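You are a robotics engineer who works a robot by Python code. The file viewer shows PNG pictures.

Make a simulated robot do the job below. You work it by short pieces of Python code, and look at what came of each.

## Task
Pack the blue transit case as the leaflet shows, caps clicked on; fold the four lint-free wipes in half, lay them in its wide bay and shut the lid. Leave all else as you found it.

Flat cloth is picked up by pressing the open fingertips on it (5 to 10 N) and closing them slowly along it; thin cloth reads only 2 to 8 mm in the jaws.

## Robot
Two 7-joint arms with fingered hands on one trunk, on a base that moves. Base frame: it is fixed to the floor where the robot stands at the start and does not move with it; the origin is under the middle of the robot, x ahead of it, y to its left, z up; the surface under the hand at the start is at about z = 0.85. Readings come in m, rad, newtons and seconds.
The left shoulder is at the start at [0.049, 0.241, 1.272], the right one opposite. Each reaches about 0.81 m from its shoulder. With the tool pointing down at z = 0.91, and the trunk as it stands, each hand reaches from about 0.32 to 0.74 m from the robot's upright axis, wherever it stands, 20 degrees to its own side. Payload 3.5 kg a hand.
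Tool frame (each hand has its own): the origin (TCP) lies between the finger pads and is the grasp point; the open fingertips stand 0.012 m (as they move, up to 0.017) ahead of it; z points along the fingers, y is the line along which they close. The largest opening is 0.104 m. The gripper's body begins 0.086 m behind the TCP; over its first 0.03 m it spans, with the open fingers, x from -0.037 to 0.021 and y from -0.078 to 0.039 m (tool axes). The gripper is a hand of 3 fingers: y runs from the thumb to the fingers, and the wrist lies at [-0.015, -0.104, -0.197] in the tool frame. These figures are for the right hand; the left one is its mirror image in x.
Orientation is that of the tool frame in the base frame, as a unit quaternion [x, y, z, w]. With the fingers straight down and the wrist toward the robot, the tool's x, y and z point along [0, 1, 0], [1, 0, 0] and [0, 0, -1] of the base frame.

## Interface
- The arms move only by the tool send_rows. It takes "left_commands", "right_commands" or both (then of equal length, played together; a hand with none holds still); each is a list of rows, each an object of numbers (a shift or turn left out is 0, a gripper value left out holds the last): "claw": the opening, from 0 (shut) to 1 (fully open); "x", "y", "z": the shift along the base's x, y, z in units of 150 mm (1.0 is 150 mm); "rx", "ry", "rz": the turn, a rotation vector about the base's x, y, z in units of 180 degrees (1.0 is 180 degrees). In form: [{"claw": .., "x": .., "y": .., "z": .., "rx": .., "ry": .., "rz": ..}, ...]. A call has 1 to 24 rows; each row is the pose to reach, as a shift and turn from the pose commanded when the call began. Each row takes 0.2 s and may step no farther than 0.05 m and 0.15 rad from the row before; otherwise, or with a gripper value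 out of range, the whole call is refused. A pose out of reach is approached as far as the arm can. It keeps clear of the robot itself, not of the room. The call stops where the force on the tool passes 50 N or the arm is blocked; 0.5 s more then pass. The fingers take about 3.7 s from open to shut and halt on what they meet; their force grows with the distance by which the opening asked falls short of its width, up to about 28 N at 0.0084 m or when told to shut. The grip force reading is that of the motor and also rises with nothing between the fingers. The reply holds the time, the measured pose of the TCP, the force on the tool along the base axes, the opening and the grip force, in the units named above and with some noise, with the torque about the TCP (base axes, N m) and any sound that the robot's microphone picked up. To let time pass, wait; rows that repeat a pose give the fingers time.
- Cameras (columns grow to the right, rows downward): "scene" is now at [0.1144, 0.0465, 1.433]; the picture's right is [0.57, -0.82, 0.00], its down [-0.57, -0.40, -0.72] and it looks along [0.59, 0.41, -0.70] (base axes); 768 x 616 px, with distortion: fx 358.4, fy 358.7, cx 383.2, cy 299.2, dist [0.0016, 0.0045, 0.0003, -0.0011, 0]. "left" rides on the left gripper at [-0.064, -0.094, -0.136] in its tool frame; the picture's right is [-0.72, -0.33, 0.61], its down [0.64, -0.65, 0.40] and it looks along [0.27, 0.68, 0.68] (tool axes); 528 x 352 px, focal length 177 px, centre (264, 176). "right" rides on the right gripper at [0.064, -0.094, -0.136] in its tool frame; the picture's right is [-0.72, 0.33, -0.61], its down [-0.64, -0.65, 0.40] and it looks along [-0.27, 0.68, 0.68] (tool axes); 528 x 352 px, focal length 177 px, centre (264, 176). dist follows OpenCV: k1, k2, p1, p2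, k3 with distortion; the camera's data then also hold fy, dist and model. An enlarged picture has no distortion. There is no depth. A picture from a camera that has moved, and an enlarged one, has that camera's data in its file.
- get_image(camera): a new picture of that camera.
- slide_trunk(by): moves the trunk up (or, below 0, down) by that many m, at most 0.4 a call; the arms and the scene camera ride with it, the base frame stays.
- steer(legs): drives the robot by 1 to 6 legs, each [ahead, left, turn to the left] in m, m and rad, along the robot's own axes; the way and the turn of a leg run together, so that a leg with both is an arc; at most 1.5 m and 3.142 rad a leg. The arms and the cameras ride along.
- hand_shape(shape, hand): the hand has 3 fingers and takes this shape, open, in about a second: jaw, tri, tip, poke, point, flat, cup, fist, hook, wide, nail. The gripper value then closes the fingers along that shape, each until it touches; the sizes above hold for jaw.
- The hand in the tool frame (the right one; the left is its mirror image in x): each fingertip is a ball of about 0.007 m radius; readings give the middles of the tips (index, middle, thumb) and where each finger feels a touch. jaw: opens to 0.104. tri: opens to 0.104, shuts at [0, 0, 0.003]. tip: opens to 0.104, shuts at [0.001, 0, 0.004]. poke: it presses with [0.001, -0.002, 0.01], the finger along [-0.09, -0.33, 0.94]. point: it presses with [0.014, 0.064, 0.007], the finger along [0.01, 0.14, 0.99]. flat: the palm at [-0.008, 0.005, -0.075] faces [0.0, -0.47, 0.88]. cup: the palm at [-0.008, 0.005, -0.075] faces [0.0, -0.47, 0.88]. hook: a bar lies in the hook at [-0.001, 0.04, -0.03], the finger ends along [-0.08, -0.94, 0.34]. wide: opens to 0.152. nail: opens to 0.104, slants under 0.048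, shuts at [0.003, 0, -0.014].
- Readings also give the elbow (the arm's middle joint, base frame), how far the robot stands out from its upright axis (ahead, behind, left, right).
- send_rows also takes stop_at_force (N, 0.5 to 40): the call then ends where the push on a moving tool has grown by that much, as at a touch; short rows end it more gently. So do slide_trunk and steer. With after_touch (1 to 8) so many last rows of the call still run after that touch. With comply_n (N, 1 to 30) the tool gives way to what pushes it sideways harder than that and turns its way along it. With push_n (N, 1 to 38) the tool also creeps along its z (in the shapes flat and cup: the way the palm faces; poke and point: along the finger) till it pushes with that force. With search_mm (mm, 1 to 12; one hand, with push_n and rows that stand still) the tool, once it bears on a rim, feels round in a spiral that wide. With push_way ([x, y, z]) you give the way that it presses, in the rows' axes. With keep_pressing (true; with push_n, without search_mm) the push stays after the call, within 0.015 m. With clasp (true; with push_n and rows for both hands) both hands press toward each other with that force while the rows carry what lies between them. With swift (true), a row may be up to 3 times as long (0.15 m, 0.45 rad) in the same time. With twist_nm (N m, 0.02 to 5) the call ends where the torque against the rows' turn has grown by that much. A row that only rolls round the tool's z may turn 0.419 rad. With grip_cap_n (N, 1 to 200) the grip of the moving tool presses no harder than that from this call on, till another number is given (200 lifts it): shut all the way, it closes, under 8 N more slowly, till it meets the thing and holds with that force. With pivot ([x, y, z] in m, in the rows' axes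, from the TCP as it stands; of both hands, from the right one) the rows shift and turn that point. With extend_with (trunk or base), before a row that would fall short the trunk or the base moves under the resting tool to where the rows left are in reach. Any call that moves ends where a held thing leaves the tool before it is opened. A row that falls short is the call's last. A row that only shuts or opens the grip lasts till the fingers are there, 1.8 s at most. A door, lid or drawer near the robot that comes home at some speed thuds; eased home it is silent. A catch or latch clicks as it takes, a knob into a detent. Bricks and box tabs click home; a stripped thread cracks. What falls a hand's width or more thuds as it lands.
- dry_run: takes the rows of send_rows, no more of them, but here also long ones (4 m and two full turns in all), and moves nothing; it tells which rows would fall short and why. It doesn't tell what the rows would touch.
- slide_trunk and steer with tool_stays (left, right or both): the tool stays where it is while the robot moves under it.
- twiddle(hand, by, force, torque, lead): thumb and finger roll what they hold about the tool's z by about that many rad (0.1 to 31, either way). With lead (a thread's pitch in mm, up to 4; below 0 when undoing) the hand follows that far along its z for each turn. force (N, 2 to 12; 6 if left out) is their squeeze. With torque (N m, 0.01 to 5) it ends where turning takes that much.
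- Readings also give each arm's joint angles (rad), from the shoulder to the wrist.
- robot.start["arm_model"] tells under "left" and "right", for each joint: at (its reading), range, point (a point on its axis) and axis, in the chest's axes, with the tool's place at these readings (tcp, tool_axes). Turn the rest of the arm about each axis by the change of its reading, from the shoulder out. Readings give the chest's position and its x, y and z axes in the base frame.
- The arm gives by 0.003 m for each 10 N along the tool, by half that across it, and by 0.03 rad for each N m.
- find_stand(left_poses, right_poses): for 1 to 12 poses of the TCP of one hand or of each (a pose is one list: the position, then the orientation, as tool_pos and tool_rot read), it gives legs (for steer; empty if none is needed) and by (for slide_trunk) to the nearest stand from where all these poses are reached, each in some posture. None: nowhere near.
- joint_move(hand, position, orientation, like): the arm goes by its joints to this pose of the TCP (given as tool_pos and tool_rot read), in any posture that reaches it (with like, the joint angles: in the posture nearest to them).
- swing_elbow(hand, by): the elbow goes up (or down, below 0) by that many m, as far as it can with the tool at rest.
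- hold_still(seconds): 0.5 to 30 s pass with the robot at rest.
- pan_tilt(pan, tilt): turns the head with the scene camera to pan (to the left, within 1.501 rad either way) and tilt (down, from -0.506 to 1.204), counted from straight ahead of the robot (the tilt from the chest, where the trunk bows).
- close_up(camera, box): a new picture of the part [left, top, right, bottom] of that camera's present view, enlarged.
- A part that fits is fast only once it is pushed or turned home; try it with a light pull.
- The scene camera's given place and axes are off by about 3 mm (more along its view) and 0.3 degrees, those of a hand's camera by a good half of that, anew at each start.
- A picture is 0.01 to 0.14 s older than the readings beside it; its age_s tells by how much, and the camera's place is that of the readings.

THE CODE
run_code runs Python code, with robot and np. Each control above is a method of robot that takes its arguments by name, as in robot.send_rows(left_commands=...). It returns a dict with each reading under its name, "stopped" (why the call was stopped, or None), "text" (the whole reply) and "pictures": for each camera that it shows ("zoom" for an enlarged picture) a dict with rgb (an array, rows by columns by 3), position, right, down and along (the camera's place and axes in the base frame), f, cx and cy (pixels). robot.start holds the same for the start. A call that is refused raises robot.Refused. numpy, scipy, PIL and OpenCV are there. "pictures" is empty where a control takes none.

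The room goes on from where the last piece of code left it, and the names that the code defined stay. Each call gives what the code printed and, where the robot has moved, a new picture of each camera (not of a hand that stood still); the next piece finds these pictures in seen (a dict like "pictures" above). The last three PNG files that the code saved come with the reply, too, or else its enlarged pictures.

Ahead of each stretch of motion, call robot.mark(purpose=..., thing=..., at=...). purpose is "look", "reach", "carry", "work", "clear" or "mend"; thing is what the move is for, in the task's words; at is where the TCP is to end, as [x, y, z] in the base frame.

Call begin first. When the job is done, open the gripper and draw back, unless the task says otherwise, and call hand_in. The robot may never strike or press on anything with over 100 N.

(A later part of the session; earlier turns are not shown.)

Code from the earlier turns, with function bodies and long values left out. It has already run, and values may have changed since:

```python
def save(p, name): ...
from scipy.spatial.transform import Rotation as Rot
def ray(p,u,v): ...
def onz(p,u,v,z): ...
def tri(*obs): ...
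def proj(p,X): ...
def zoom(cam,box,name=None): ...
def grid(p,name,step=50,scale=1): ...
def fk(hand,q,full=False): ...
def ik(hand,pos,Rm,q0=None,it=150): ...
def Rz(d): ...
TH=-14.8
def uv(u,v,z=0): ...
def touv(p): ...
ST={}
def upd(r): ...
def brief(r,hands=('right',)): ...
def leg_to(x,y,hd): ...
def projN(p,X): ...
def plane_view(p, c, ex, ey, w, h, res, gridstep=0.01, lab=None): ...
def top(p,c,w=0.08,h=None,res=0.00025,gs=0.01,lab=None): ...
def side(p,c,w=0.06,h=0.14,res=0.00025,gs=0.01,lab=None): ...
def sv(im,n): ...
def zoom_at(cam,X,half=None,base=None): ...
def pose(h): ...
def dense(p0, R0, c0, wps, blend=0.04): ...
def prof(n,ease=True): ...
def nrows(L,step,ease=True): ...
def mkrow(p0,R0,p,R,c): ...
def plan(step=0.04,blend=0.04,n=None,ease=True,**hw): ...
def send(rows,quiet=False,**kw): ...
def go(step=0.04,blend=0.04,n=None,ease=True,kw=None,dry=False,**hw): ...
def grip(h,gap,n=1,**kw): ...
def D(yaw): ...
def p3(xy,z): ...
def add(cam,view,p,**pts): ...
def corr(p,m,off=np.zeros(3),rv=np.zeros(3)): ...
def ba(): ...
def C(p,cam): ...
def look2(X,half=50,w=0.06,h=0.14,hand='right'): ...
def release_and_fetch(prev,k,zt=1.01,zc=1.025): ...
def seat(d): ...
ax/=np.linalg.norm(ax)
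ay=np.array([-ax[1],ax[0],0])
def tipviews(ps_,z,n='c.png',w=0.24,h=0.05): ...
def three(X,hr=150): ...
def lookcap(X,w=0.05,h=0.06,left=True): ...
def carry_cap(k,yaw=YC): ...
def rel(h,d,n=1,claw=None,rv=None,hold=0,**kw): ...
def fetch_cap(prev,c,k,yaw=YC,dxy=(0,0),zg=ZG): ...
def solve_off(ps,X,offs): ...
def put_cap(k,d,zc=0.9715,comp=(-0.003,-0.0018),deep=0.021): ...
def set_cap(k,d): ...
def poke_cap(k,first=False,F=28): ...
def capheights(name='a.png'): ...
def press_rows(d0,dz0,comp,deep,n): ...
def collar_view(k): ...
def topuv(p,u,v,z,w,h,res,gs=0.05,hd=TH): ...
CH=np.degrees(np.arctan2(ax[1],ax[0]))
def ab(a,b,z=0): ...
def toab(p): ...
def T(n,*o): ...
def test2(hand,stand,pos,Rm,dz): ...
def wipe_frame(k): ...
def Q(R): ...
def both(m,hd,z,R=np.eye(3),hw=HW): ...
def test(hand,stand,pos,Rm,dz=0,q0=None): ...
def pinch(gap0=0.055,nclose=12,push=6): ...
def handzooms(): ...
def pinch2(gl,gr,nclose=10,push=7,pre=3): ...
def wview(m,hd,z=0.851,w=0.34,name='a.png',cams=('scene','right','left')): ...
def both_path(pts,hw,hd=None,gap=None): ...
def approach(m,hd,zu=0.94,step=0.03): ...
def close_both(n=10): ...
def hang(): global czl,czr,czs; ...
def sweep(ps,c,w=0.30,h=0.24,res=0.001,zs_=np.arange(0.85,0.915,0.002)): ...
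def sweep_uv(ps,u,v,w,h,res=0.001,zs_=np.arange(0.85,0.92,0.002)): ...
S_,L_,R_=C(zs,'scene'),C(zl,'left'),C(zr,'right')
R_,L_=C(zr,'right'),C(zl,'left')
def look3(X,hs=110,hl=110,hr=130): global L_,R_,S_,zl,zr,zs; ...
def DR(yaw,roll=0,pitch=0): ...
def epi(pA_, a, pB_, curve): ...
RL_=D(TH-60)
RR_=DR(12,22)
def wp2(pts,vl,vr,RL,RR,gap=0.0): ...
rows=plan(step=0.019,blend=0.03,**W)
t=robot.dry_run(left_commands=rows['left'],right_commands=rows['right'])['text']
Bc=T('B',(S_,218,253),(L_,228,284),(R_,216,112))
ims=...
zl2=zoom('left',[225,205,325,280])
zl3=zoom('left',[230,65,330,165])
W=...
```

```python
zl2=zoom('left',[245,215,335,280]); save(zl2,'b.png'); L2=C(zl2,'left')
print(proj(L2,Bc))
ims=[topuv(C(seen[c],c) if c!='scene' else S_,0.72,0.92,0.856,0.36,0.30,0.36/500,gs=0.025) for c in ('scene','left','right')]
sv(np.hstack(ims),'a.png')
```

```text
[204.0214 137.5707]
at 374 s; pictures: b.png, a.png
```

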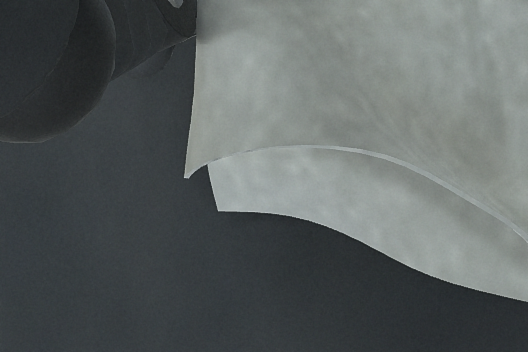

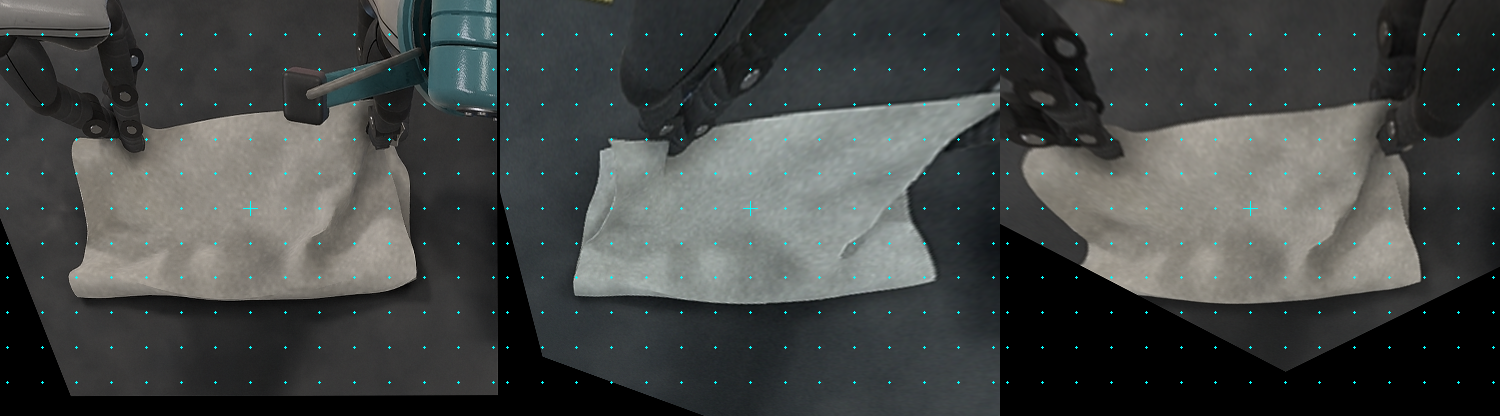

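```python
W=dict(left=[(uv(0.763,0.995,0.870),RL_,0.0)],right=[(uv(0.766,0.82,0.869),DR(6,12),0.0)])
r=go(step=0.012,**W)
robot.mark(purpose='clear',thing='folded white wipe',at=list(map(float,uv(0.78,0.82,0.91))))
send({'left':[dict(claw=0.03/0.104)],'right':[dict(claw=0.035/0.104)]})
look3(uv(0.72,0.915,0.87),hs=100,hl=130,hr=130)
```

```text
t=375.1 stop=None | left pos [0.9922 0.7672 0.8693] F [ 0.1 -0.5 -0.3] T [ 0.02  0.03 -0.02] gap 0.0000 gf 27.6 | right pos [0.95   0.5974 0.8692] F [-0.8  1.4  0.9] T [-0.17 -0.02 -0.04] gap 0.0000 gf 28.1
t=376.3 stop=None | left pos [0.9921 0.7677 0.8696] F [ 0.  -0.1 -0.2] T [0.02 0.01 0.01] gap 0.0299 gf 0.1 | right pos [0.9499 0.5974 0.8693] F [-0.6  1.1  0.9] T [-0.17  0.02 -0.08] gap 0.0356 gf 0.0
at 376 s; pictures: scene, right, left, a.png, b.png, c.png
```

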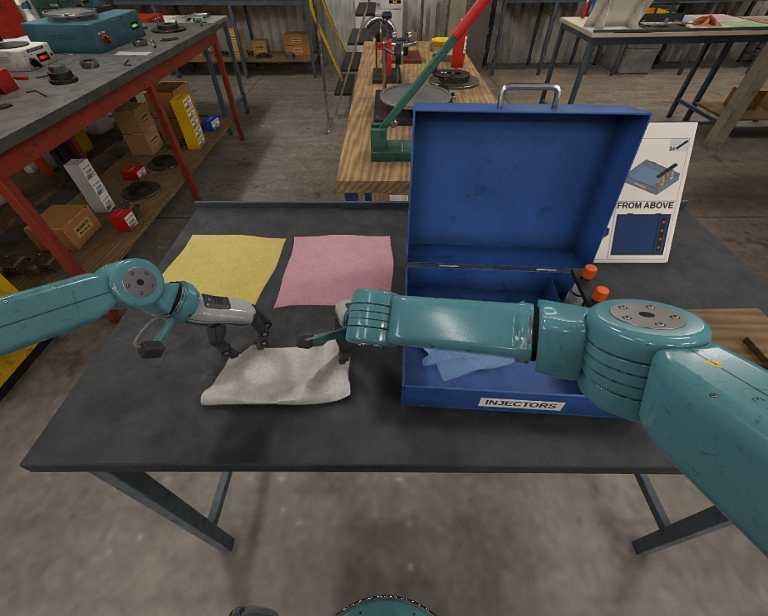

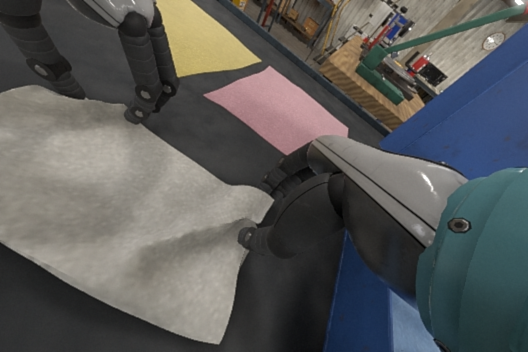

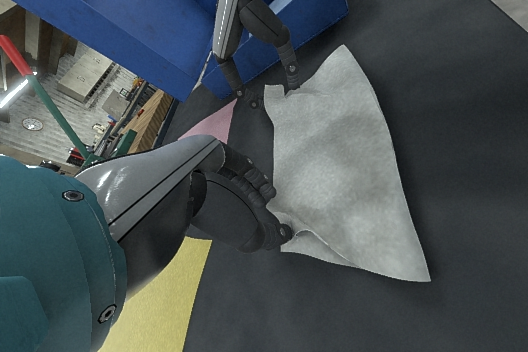

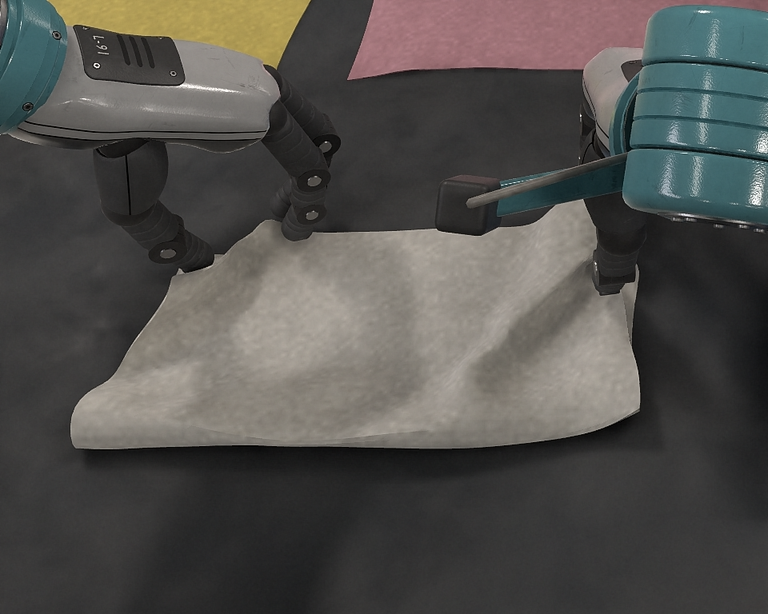

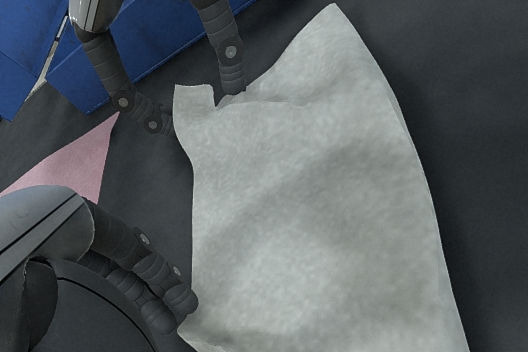

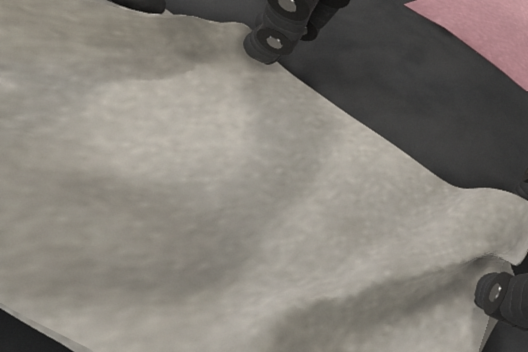

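```python
W=dict(left=[(uv(0.765,0.998,0.895),RL_,0.03),(uv(0.76,0.99,0.94),D(TH-52),0.035)],right=[(uv(0.772,0.812,0.895),DR(6,12),0.035),(uv(0.76,0.79,0.95),DR(8,8),0.035)])
r=go(step=0.022,**W)
look3(uv(0.72,0.915,0.87),hs=100,hl=110,hr=130)
ims=[topuv(p,0.72,0.92,0.856,0.36,0.30,0.36/500,gs=0.025) for p in (S_,L_,C(robot.get_image(camera='right')['pictures']['right'],'right'))]
sv(np.hstack(ims),'c.png')
```

```text
t=378.2 stop=None | left pos [0.9878 0.7628 0.9407] F [ 0.2 -0.3 -0.4] T [ 0.02  0.03 -0.02] gap 0.0342 gf 0.1 | right pos [0.9366 0.5696 0.9501] F [-0.6  0.4  0.3] T [-0.07 -0.05 -0.04] gap 0.0356 gf 0.1
at 378 s; pictures: scene, right, left, a.png, b.png, c.png
```

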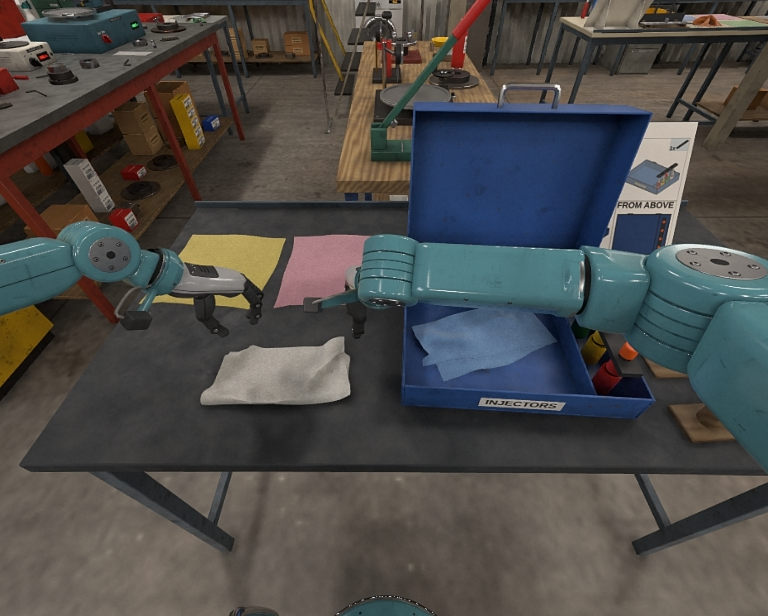

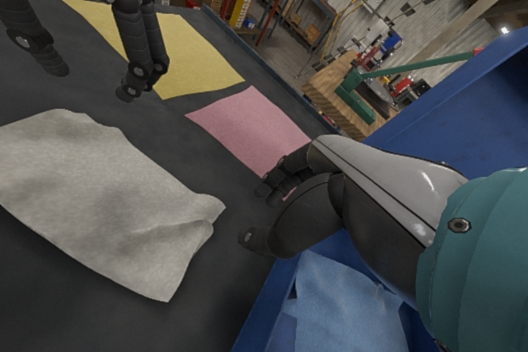

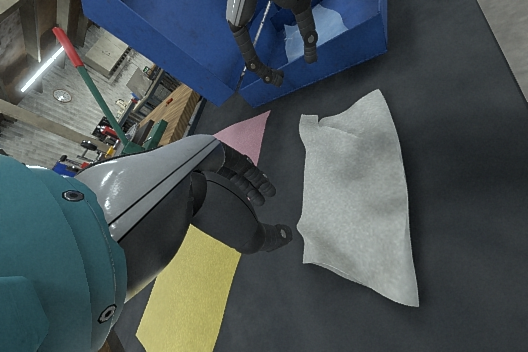

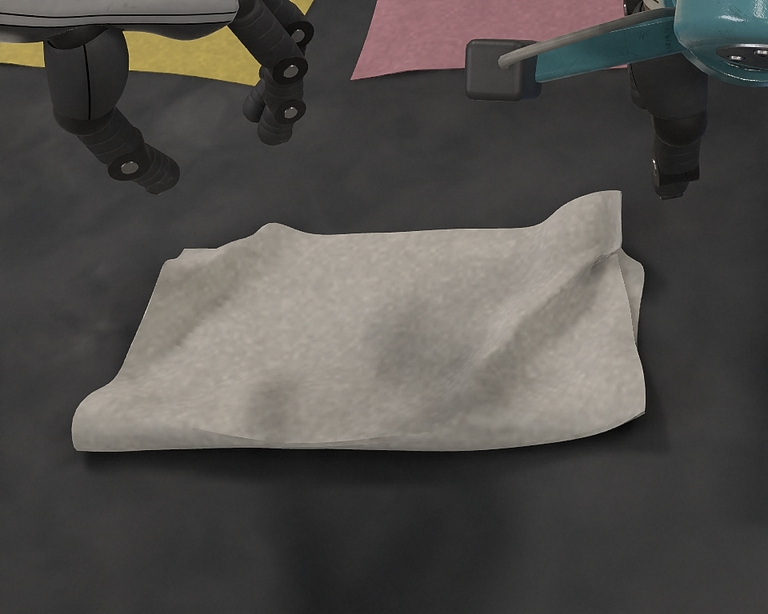

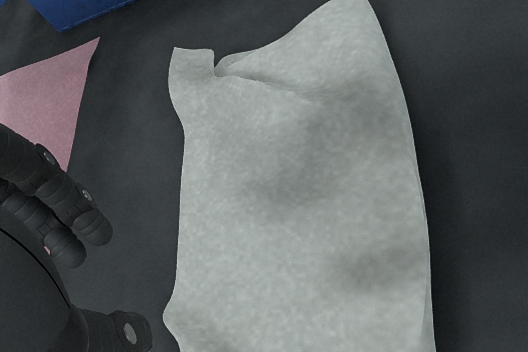

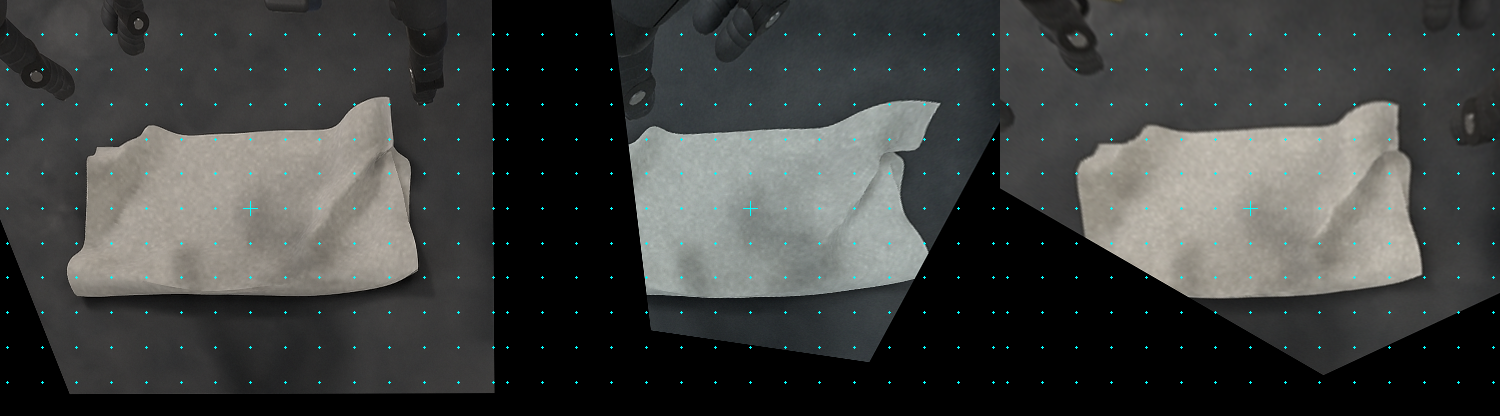

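```python
zs=zoom('scene',[405,290,565,400]); save(zs,'a.png'); S_=C(zs,'scene')
zs2=zoom('scene',[405,325,485,390]); save(zs2,'b.png'); S2=C(zs2,'scene')
pr=C(robot.get_image(camera='right')['pictures']['right'],'right')
sv(np.hstack([plane_view(p,ab(0.757,0.598,0.859),-ay,ax,0.32,0.32,0.32/600,0.025) for p in (S_,pr)]),'c.png')
print(ax,ay)
```

```text
[ 0.949  -0.3152 -0.0004] [0.3152 0.949  0.    ]
at 378 s; pictures: a.png, b.png, c.png
```

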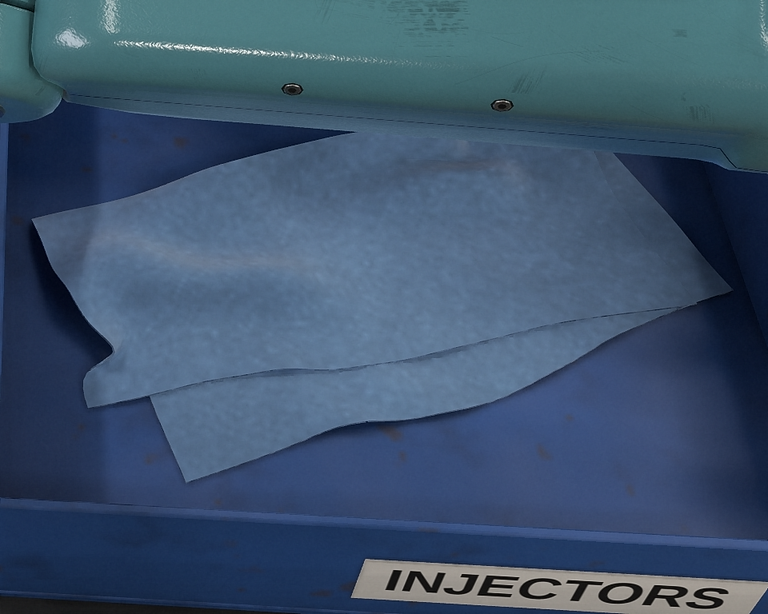

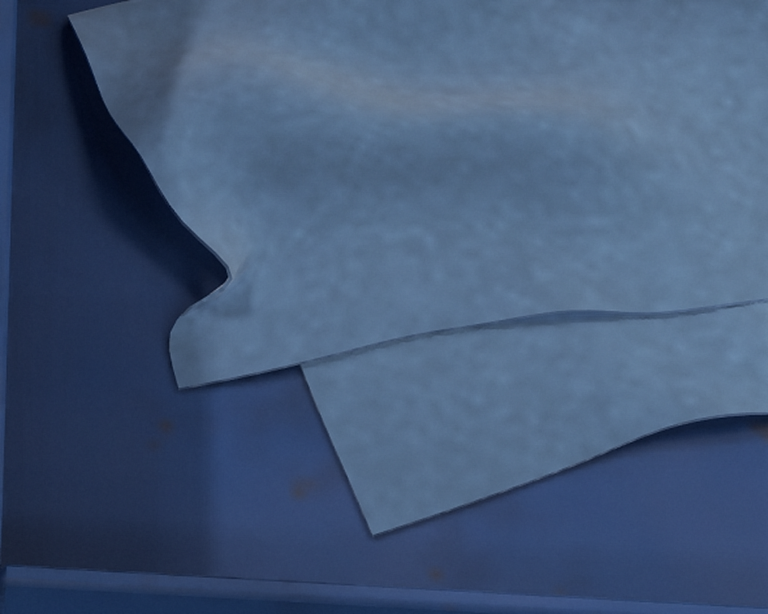

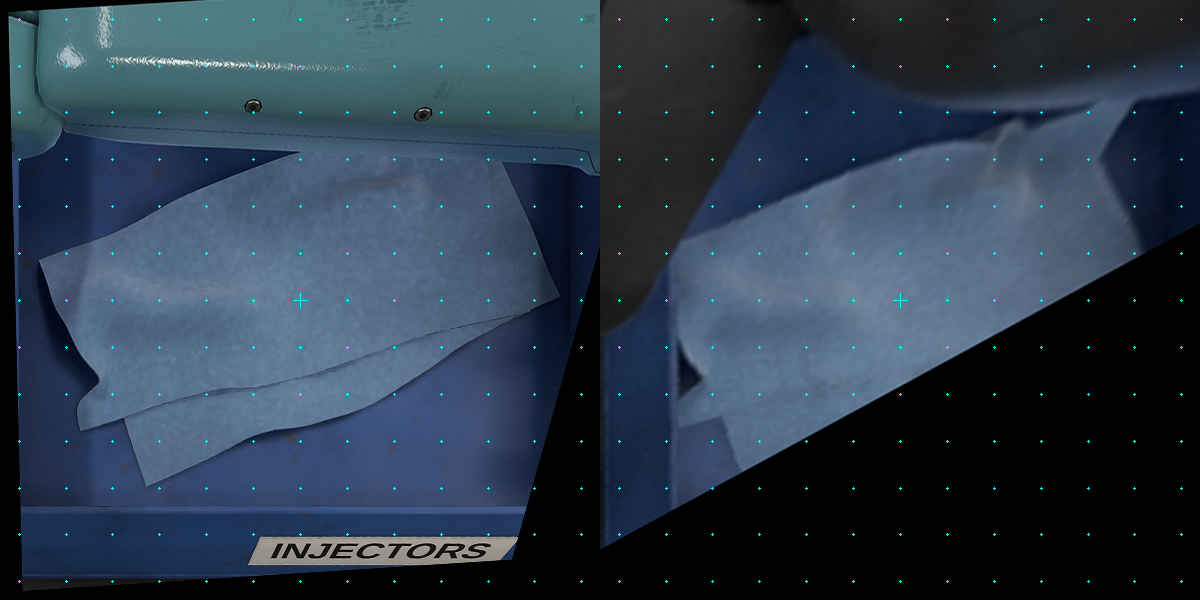

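```python
RB=D(CH+10)
W=dict(left=[(uv(0.755,0.80,0.985),D(TH-22),0.035),(ab(0.712,0.708,0.965),RB,0.035),(ab(0.712,0.708,0.925),RB,0.035)],
       right=[(uv(0.75,0.70,1.01),DR(15,3),0.035),(ab(0.71,0.49,1.01),D(CH+45),0.035)])
rows=plan(step=0.032,**W)
t=robot.dry_run(left_commands=rows['left'],right_commands=rows['right'])['text']; print(len(rows['left']),t)
pl,pr_=pose('left')[0],pose('right')[0]
print([round(float(np.linalg.norm(pl+0.15*np.array([a['x'],a['y'],a['z']])-pr_-0.15*np.array([b['x'],b['y'],b['z']]))),3) for a,b in zip(rows['left'],rows['right'])])
```

```text
14 every row is in reach
left fingertips at the last pose, as now bent (base frame): [[0.922, 0.438, 0.921], [0.925, 0.454, 0.921], [0.874, 0.451, 0.922]]
right fingertips at the last pose, as now bent (base frame): [[0.848, 0.257, 1.006], [0.856, 0.242, 1.006], [0.805, 0.229, 1.007]]
[0.197, 0.191, 0.185, 0.181, 0.177, 0.174, 0.173, 0.175, 0.178, 0.181, 0.184, 0.196, 0.221, 0.234]
at 378 s; pictures: scene
```

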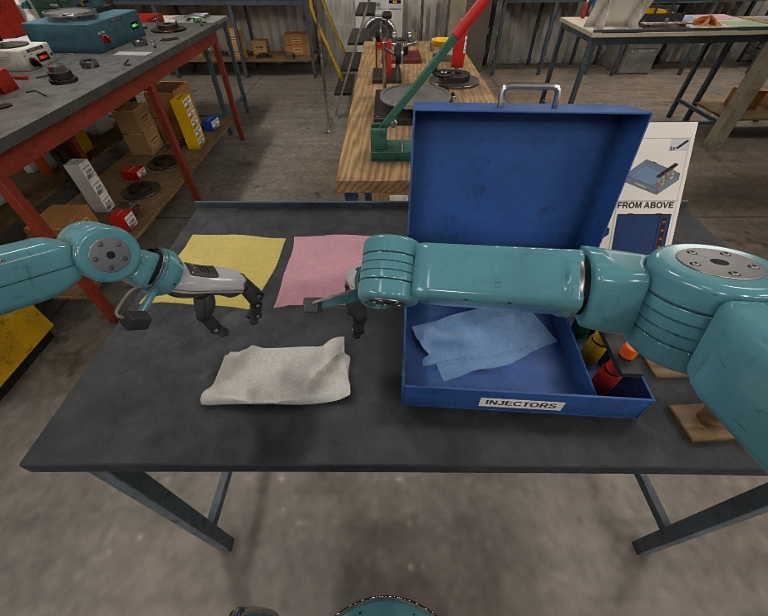

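```python
def clear2(rows):
    out=[]
    P={h:pose(h) for h in ('left','right')}
    for i in range(len(list(rows.values())[0])):
        pts={}
        for h in P:
            p,Rm=P[h]
            if h in rows:
                w=rows[h][i]; p=p+0.15*np.array([w.get(k,0) for k in 'xyz']); Rm=Rot.from_rotvec(np.pi*np.array([w.get(k,0) for k in ('rx','ry','rz')])).as_matrix()@Rm
            s=1 if h=='right' else -1
            loc=np.array([[0.064*s,-0.094,-0.136],[0.03*s,-0.09,-0.16],[-0.015*s,-0.104,-0.197],[0,-0.04,-0.11],[0,0.02,-0.06],[0,0,0]])
            pts[h]=p+loc@Rm.T
        out.append(round(float(np.linalg.norm(pts['left'][:,None]-pts['right'][None],axis=2).min()),3))
    return out
c=clear2(rows); print(c)
if min(c)>0.07:
    robot.mark(purpose='mend',thing='blue wipe, skewed top corner',at=list(map(float,ab(0.712,0.708,0.925))))
    r=send(rows)
    look3(ab(0.705,0.70,0.86),hs=50,hl=55,hr=55)
```

```text
[0.186, 0.179, 0.167, 0.153, 0.143, 0.135, 0.13, 0.127, 0.126, 0.126, 0.128, 0.137, 0.148, 0.156]
t=381.4 stop=None | left pos [0.8984 0.4474 0.9249] F [ 0.6 -0.1 -0.3] T [0.04 0.07 0.02] gap 0.0342 gf 0.0 | right pos [0.8287 0.2405 1.0106] F [-0.9  0.1  0.6] T [-0.06 -0.1  -0.04] gap 0.0356 gf 0.1
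at 381 s; pictures: scene, right, left, a.png, b.png, c.png
```

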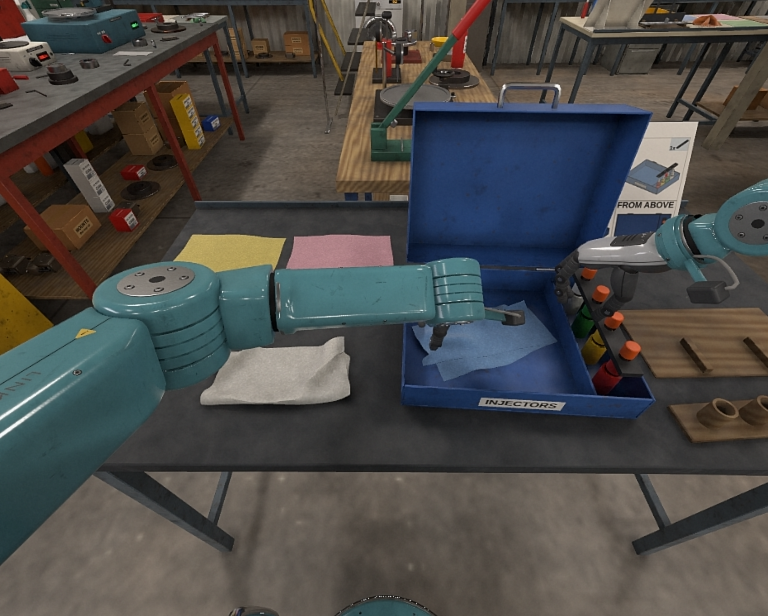

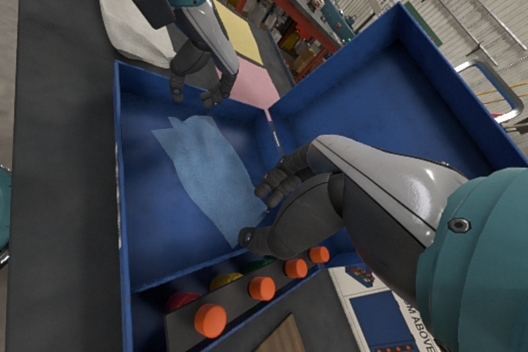

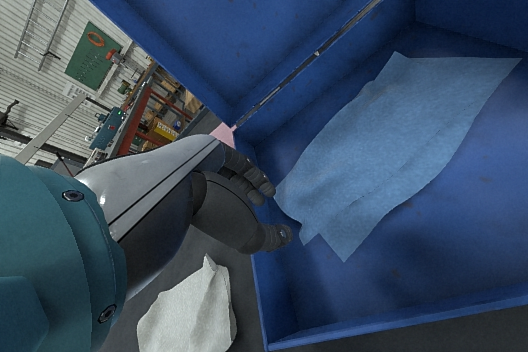

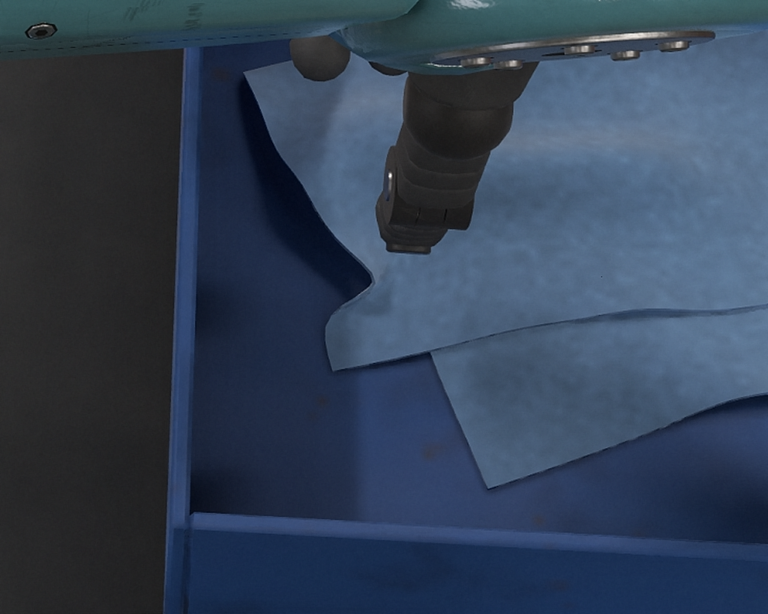

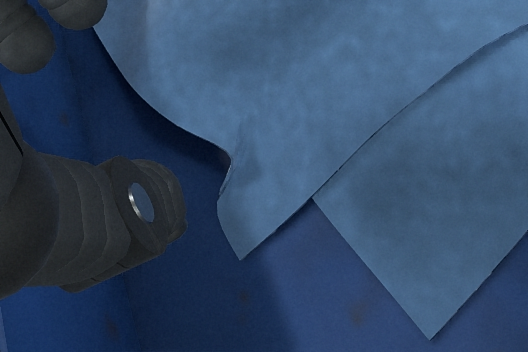

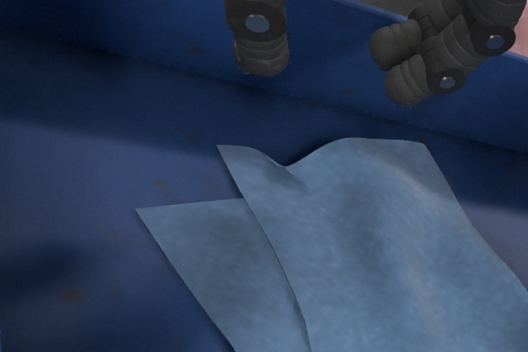

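```python
T('topL',(S_,333,371),(L_,241,260),(R_,217,145))
T('botL',(S_,489,489),(L_,431,339),(R_,136,209))
T('cross',(S_,431,352),(L_,314,198),(R_,243,199))
T('kink',(S_,373,281),(L_,231,157),(R_,287,166))
T('foldL',(S_,244,72),(R_,424,143))
edge_r=[(217,145),(245,147),(265,153),(287,166),(305,156),(330,143),(355,138),(390,140),(424,143)]
for a in [(325,335),(340,305),(350,255),(320,218),(297,178),(270,140),(256,105)]:
    e,X,q=epi(S_,a,R_,edge_r); print(a,toab(X),round(e,4),q)
edge_l=[(241,260),(218,207),(220,190),(231,157),(205,140),(165,118),(125,80),(95,30)]
for a in [(245,147),(265,153),(305,156),(330,143),(355,138),(390,140)]:
    e,X,q=epi(R_,a,L_,edge_l); print('RL',a,toab(X),round(e,4),q)
```

```text
topL [0.8795 0.4614 0.8567] ab [0.6893 0.7151 0.8567] uv [0.7325 0.6708 0.8567] [0.0002, 0.0004, 0.0006]
botL [0.8402 0.4373 0.8566] ab [0.6596 0.6798 0.8566] uv [0.7006 0.6374 0.8566] [0.0003, 0.0003, 0.0006]
cross [0.8784 0.437  0.8566] ab [0.6959 0.6916 0.8566] uv [0.7376 0.6469 0.8566] [0.0, 0.0005, 0.0005]
kink [0.8978 0.4455 0.863 ] ab [0.7116 0.7058 0.863 ] uv [0.7542 0.6601 0.863 ] [0.0004, 0.0006, 0.001]
foldL [0.9711 0.4545 0.8596] ab [0.7784 0.7375 0.8596] uv [0.8228 0.6875 0.8596] [0.0004, 0.0004]
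(325, 335) [0.6991 0.7169 0.8567] 0.0 [242.2 146.8]
(340, 305) [0.7059 0.7135 0.8598] 0.0 [264.  152.7]
(350, 255) [0.7183 0.7111 0.8631] 0.0001 [299.6 159. ]
(320, 218) [0.728  0.7184 0.8646] 0.0 [322.5 146.9]
(297, 178) [0.7389 0.7241 0.8659] 0.0001 [347.5 139.5]
(270, 140) [0.7535 0.7307 0.8625] 0.0001 [376.  139.2]
(256, 105) [0.7659 0.7343 0.8611] 0.0001 [400.2 140.9]
RL (245, 147) [0.6992 0.7149 0.8593] 0.0 [222.6 217.6]
RL (265, 153) [0.7054 0.7112 0.8624] 0.0 [221.1 186.7]
RL (305, 156) [0.7207 0.7131 0.8631] 0.0001 [195.  134.5]
RL (330, 143) [0.7311 0.7207 0.8653] 0.0 [157.  110.4]
RL (355, 138) [0.7429 0.7269 0.8647] 0.0 [129.   83.8]
RL (390, 140) [0.7605 0.7327 0.8619] 0.0001 [104.  45.]
at 381 s; pictures: none, as the robot has not moved
```

```python
RB=DR(CH-TH+11,0,4.0); pB=ab(0.715,0.709,0.8695)
robot.mark(purpose='mend',thing='blue wipe, pinch its top corner',at=list(map(float,pB)))
r=go(left=[(pB,RB,0.03)],step=0.02)
T0=np.array(ST['left_wrist_torque']);F0=np.array(ST['left_ft_force'])
grip('left',0.03,n=3,push_n=4.0); print(ST['left_fingertips'],(np.array(ST['left_wrist_torque'])-T0)@pose('left')[1],(np.array(ST['left_ft_force'])-F0)@pose('left')[1])
look3(ab(0.705,0.70,0.86),hs=50,hl=55,hr=55)
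```

```text
t=382.9 stop=None | left pos [0.9024 0.4472 0.8701] F [-0.3  0.1  2.9] T [0.05 0.12 0.03] gap 0.0302 gf 0.1
t=383.6 stop=None | left pos [0.9027 0.4471 0.8701] F [0.  0.7 5.1] T [0.03 0.21 0.01] gap 0.0310 gf 0.1 | left_touch: [None, None, [-0.0042, -0.0267, 0.012]]
[[-0.0062, 0.0219, 0.0041], [0.0105, 0.0228, 0.0041], [0.0003, -0.0228, 0.0029]] [ 0.0871 -0.032   0.0171] [ 0.6166  0.3882 -2.1815]
at 384 s; pictures: scene, left, a.png, b.png, c.png
```

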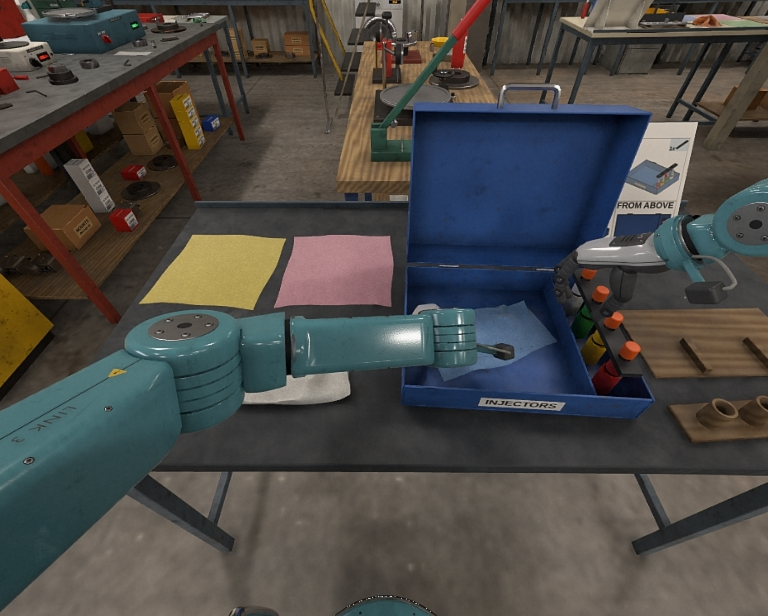

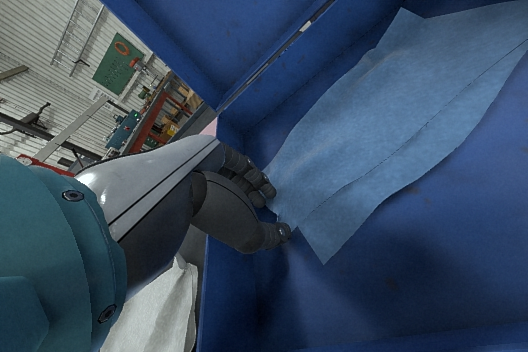

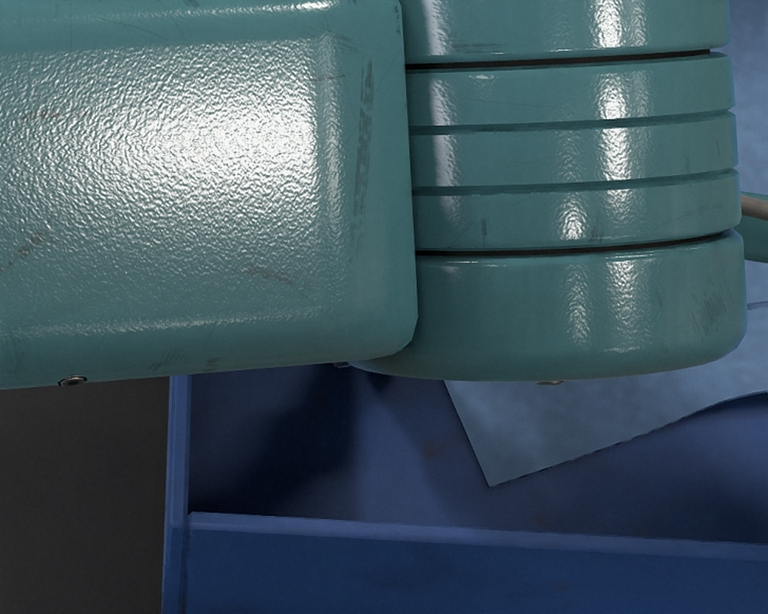

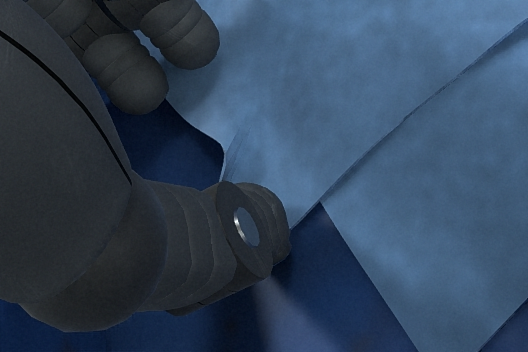

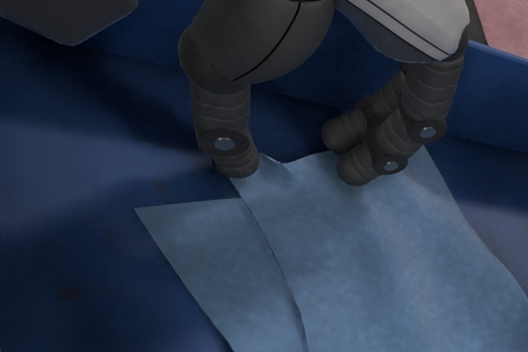

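```python
grip('left',0.0,n=3,push_n=4.0); print(ST['left_fingertips'])
look3(ab(0.705,0.70,0.86),hs=50,hl=55,hr=55)
```

```text
t=386.4 stop=None | left pos [0.903  0.4477 0.869 ] F [-0.2  0.3  2.8] T [ 0.03 -0.02  0.02] gap 0.0000 gf 28.4
[[-0.0058, 0.0025, 0.0043], [0.0121, 0.0006, 0.0039], [0.0024, -0.0004, 0.0029]]
at 387 s; pictures: scene, left, a.png, b.png, c.png
```

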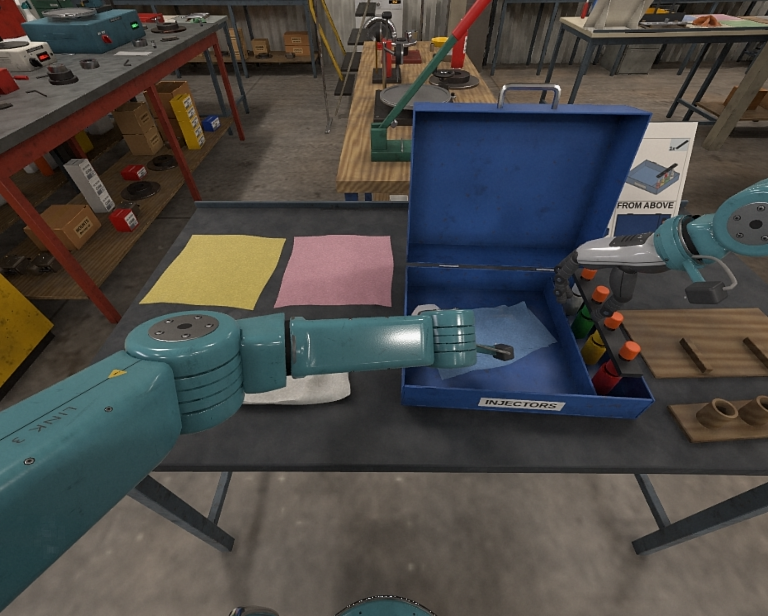

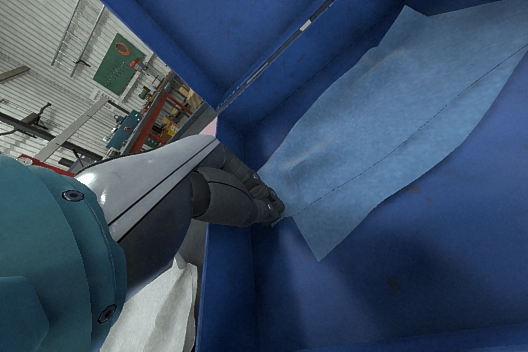

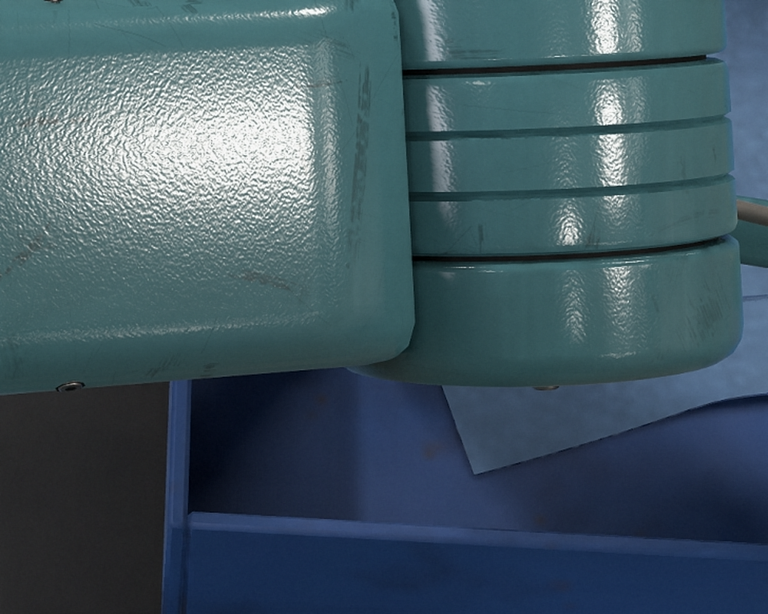

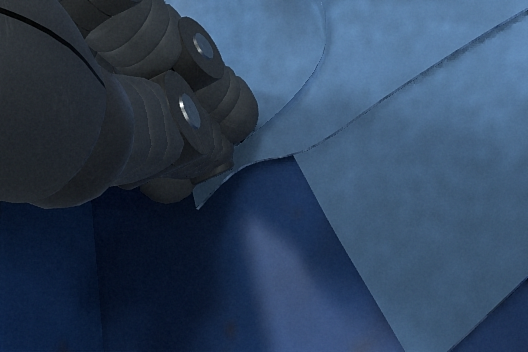

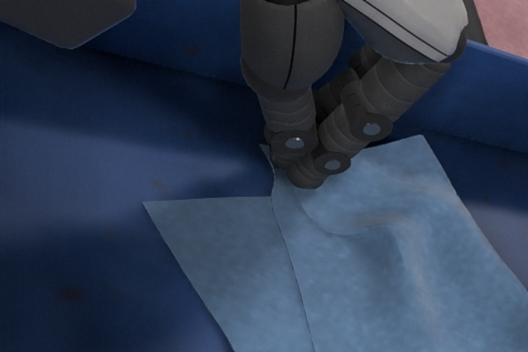

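```python
r=go(left=[(ab(0.712,0.706,0.894),RB,0.0)],step=0.012)
look3(ab(0.705,0.70,0.87),hs=50,hl=55,hr=55)
```

```text
t=390.5 stop=None | left pos [0.8975 0.4456 0.8927] F [ 0.4  0.4 -0.4] T [-0.03  0.03 -0.03] gap 0.0000 gf 4.8
at 392 s; pictures: scene, left, a.png, b.png, c.png
```

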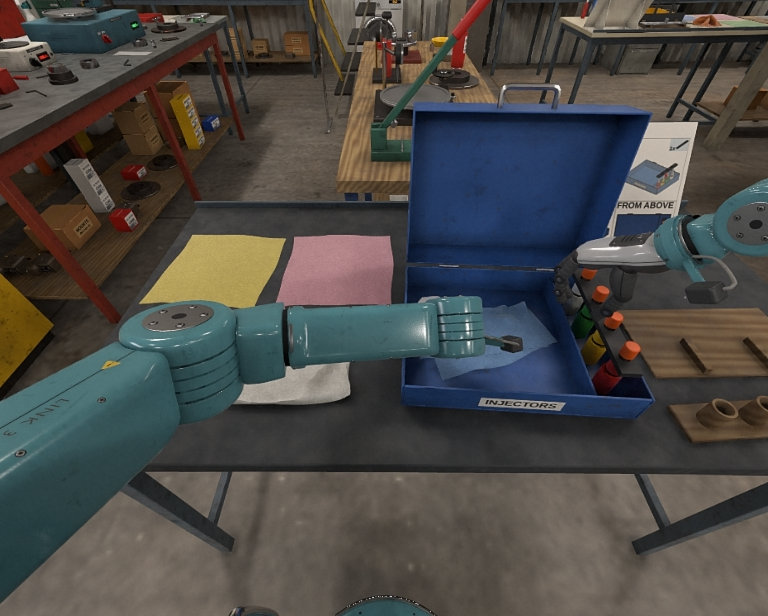

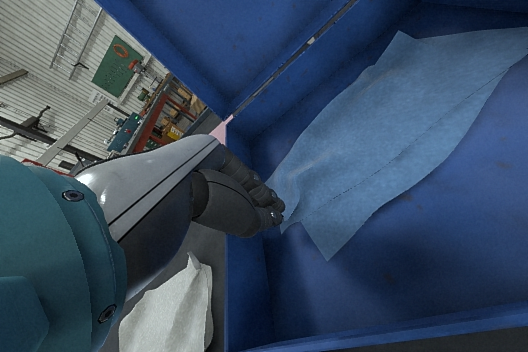

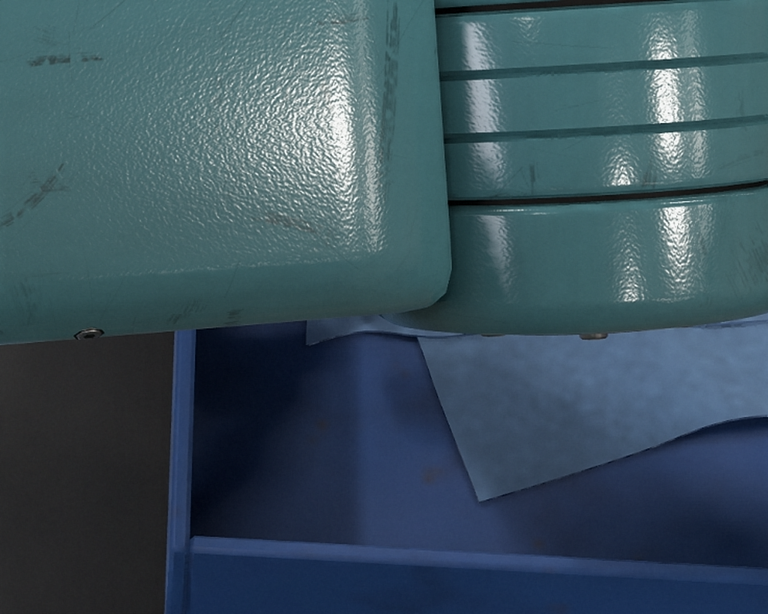

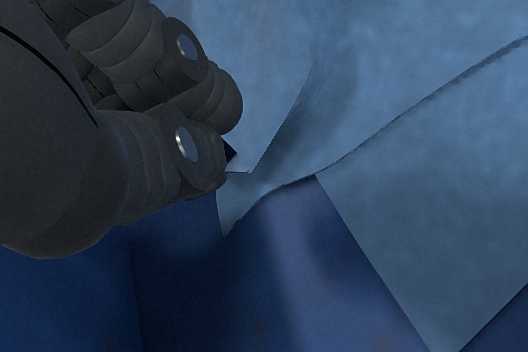

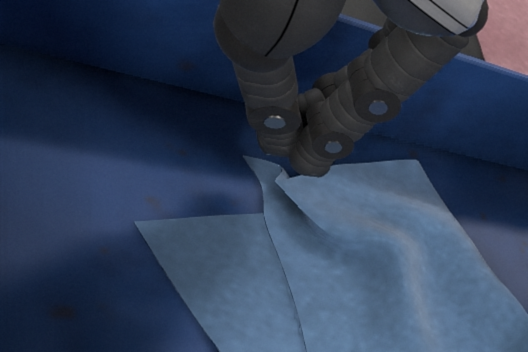

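```python
T('topL',(S_,307,344),(L_,226,238),(R_,243,155))
T('botL',(S_,480,501),(R_,134,221))
T('cross',(S_,418,337),(L_,314,174),(R_,263,213))
T('ridge',(L_,250,173),(R_,277,180))
rr=[(277,180),(295,203),(312,222),(330,235)]
for a in [(262,153),(280,125),(297,97),(312,65)]:
    e,X,q=epi(L_,a,R_,rr); print(a,toab(X),round(e,4),q)
zl2=zoom('left',[262,180,322,240]); save(zl2,'b.png')
zr2=zoom_at('right',ab(0.712,0.708,0.865),half=28); save(zr2,'c.png')
```

```text
topL [0.8941 0.4627 0.8566] ab [0.7027 0.721  0.8566] uv [0.7462 0.6758 0.8566] [0.0005, 0.0009, 0.0004]
botL [0.8432 0.4381 0.8568] ab [0.6621 0.6815 0.8568] uv [0.7033 0.6389 0.8568] [0.0001, 0.0001]
cross [0.8896 0.4362 0.8567] ab [0.7068 0.6943 0.8567] uv [0.7487 0.6489 0.8567] [0.0001, 0.0003, 0.0003]
ridge [0.9002 0.4482 0.8593] ab [0.713  0.7091 0.8593] uv [0.7558 0.6633 0.8593] [0.0007, 0.0007]
(262, 153) [0.7075 0.6973 0.8738] 0.0003 [277. 180.]
(280, 125) [0.7011 0.6835 0.8906] 0.0 [277. 180.]
(297, 97) [0.7179 0.6874 0.8695] 0.0 [304.35 213.45]
(312, 65) [0.7236 0.6819 0.8689] 0.0 [321.  228.5]
at 393 s; pictures: b.png, c.png
```

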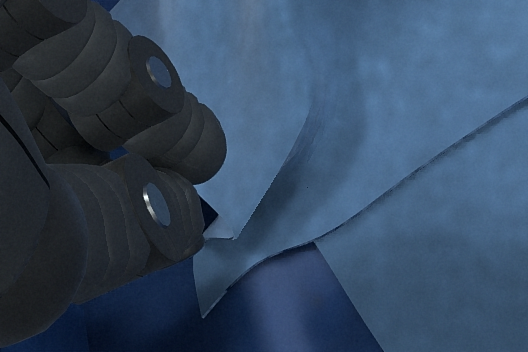

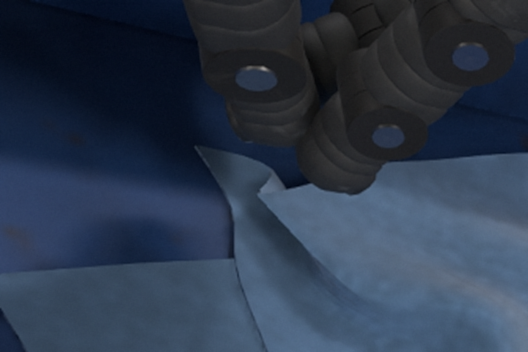

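```python
RB=DR(CH-TH+5,0,-0.5); pB=ab(0.731,0.7135,0.8705)
robot.mark(purpose='mend',thing='blue wipe, pinch its top corner',at=list(map(float,pB)))
r=go(left=[(ab(0.728,0.712,0.892),RB,0.025),(pB,RB,0.025)],step=0.012)
T0=np.array([0.0,0.05,0.0])
grip('left',0.025,n=3,push_n=5.0); print(ST['left_fingertips'],(np.array(ST['left_wrist_torque'])-T0)@pose('left')[1])
look3(ab(0.72,0.705,0.86),hs=50,hl=55,hr=45)
```

```text
t=394.7 stop=None | left pos [0.9188 0.4464 0.8705] F [ 0.4 -0.3  0.4] T [0.07 0.07 0.04] gap 0.0220 gf 0.0
t=395.8 stop=None | left pos [0.919  0.446  0.8689] F [0.4 0.5 4.8] T [-0.01 -0.04  0.02] gap 0.0248 gf 0.1
[[-0.0059, 0.0201, 0.0043], [0.0113, 0.0186, 0.0042], [-0.0008, -0.0196, 0.0032]] [-0.0899  0.0112 -0.0197]
at 396 s; pictures: scene, left, a.png, b.png, c.png
```

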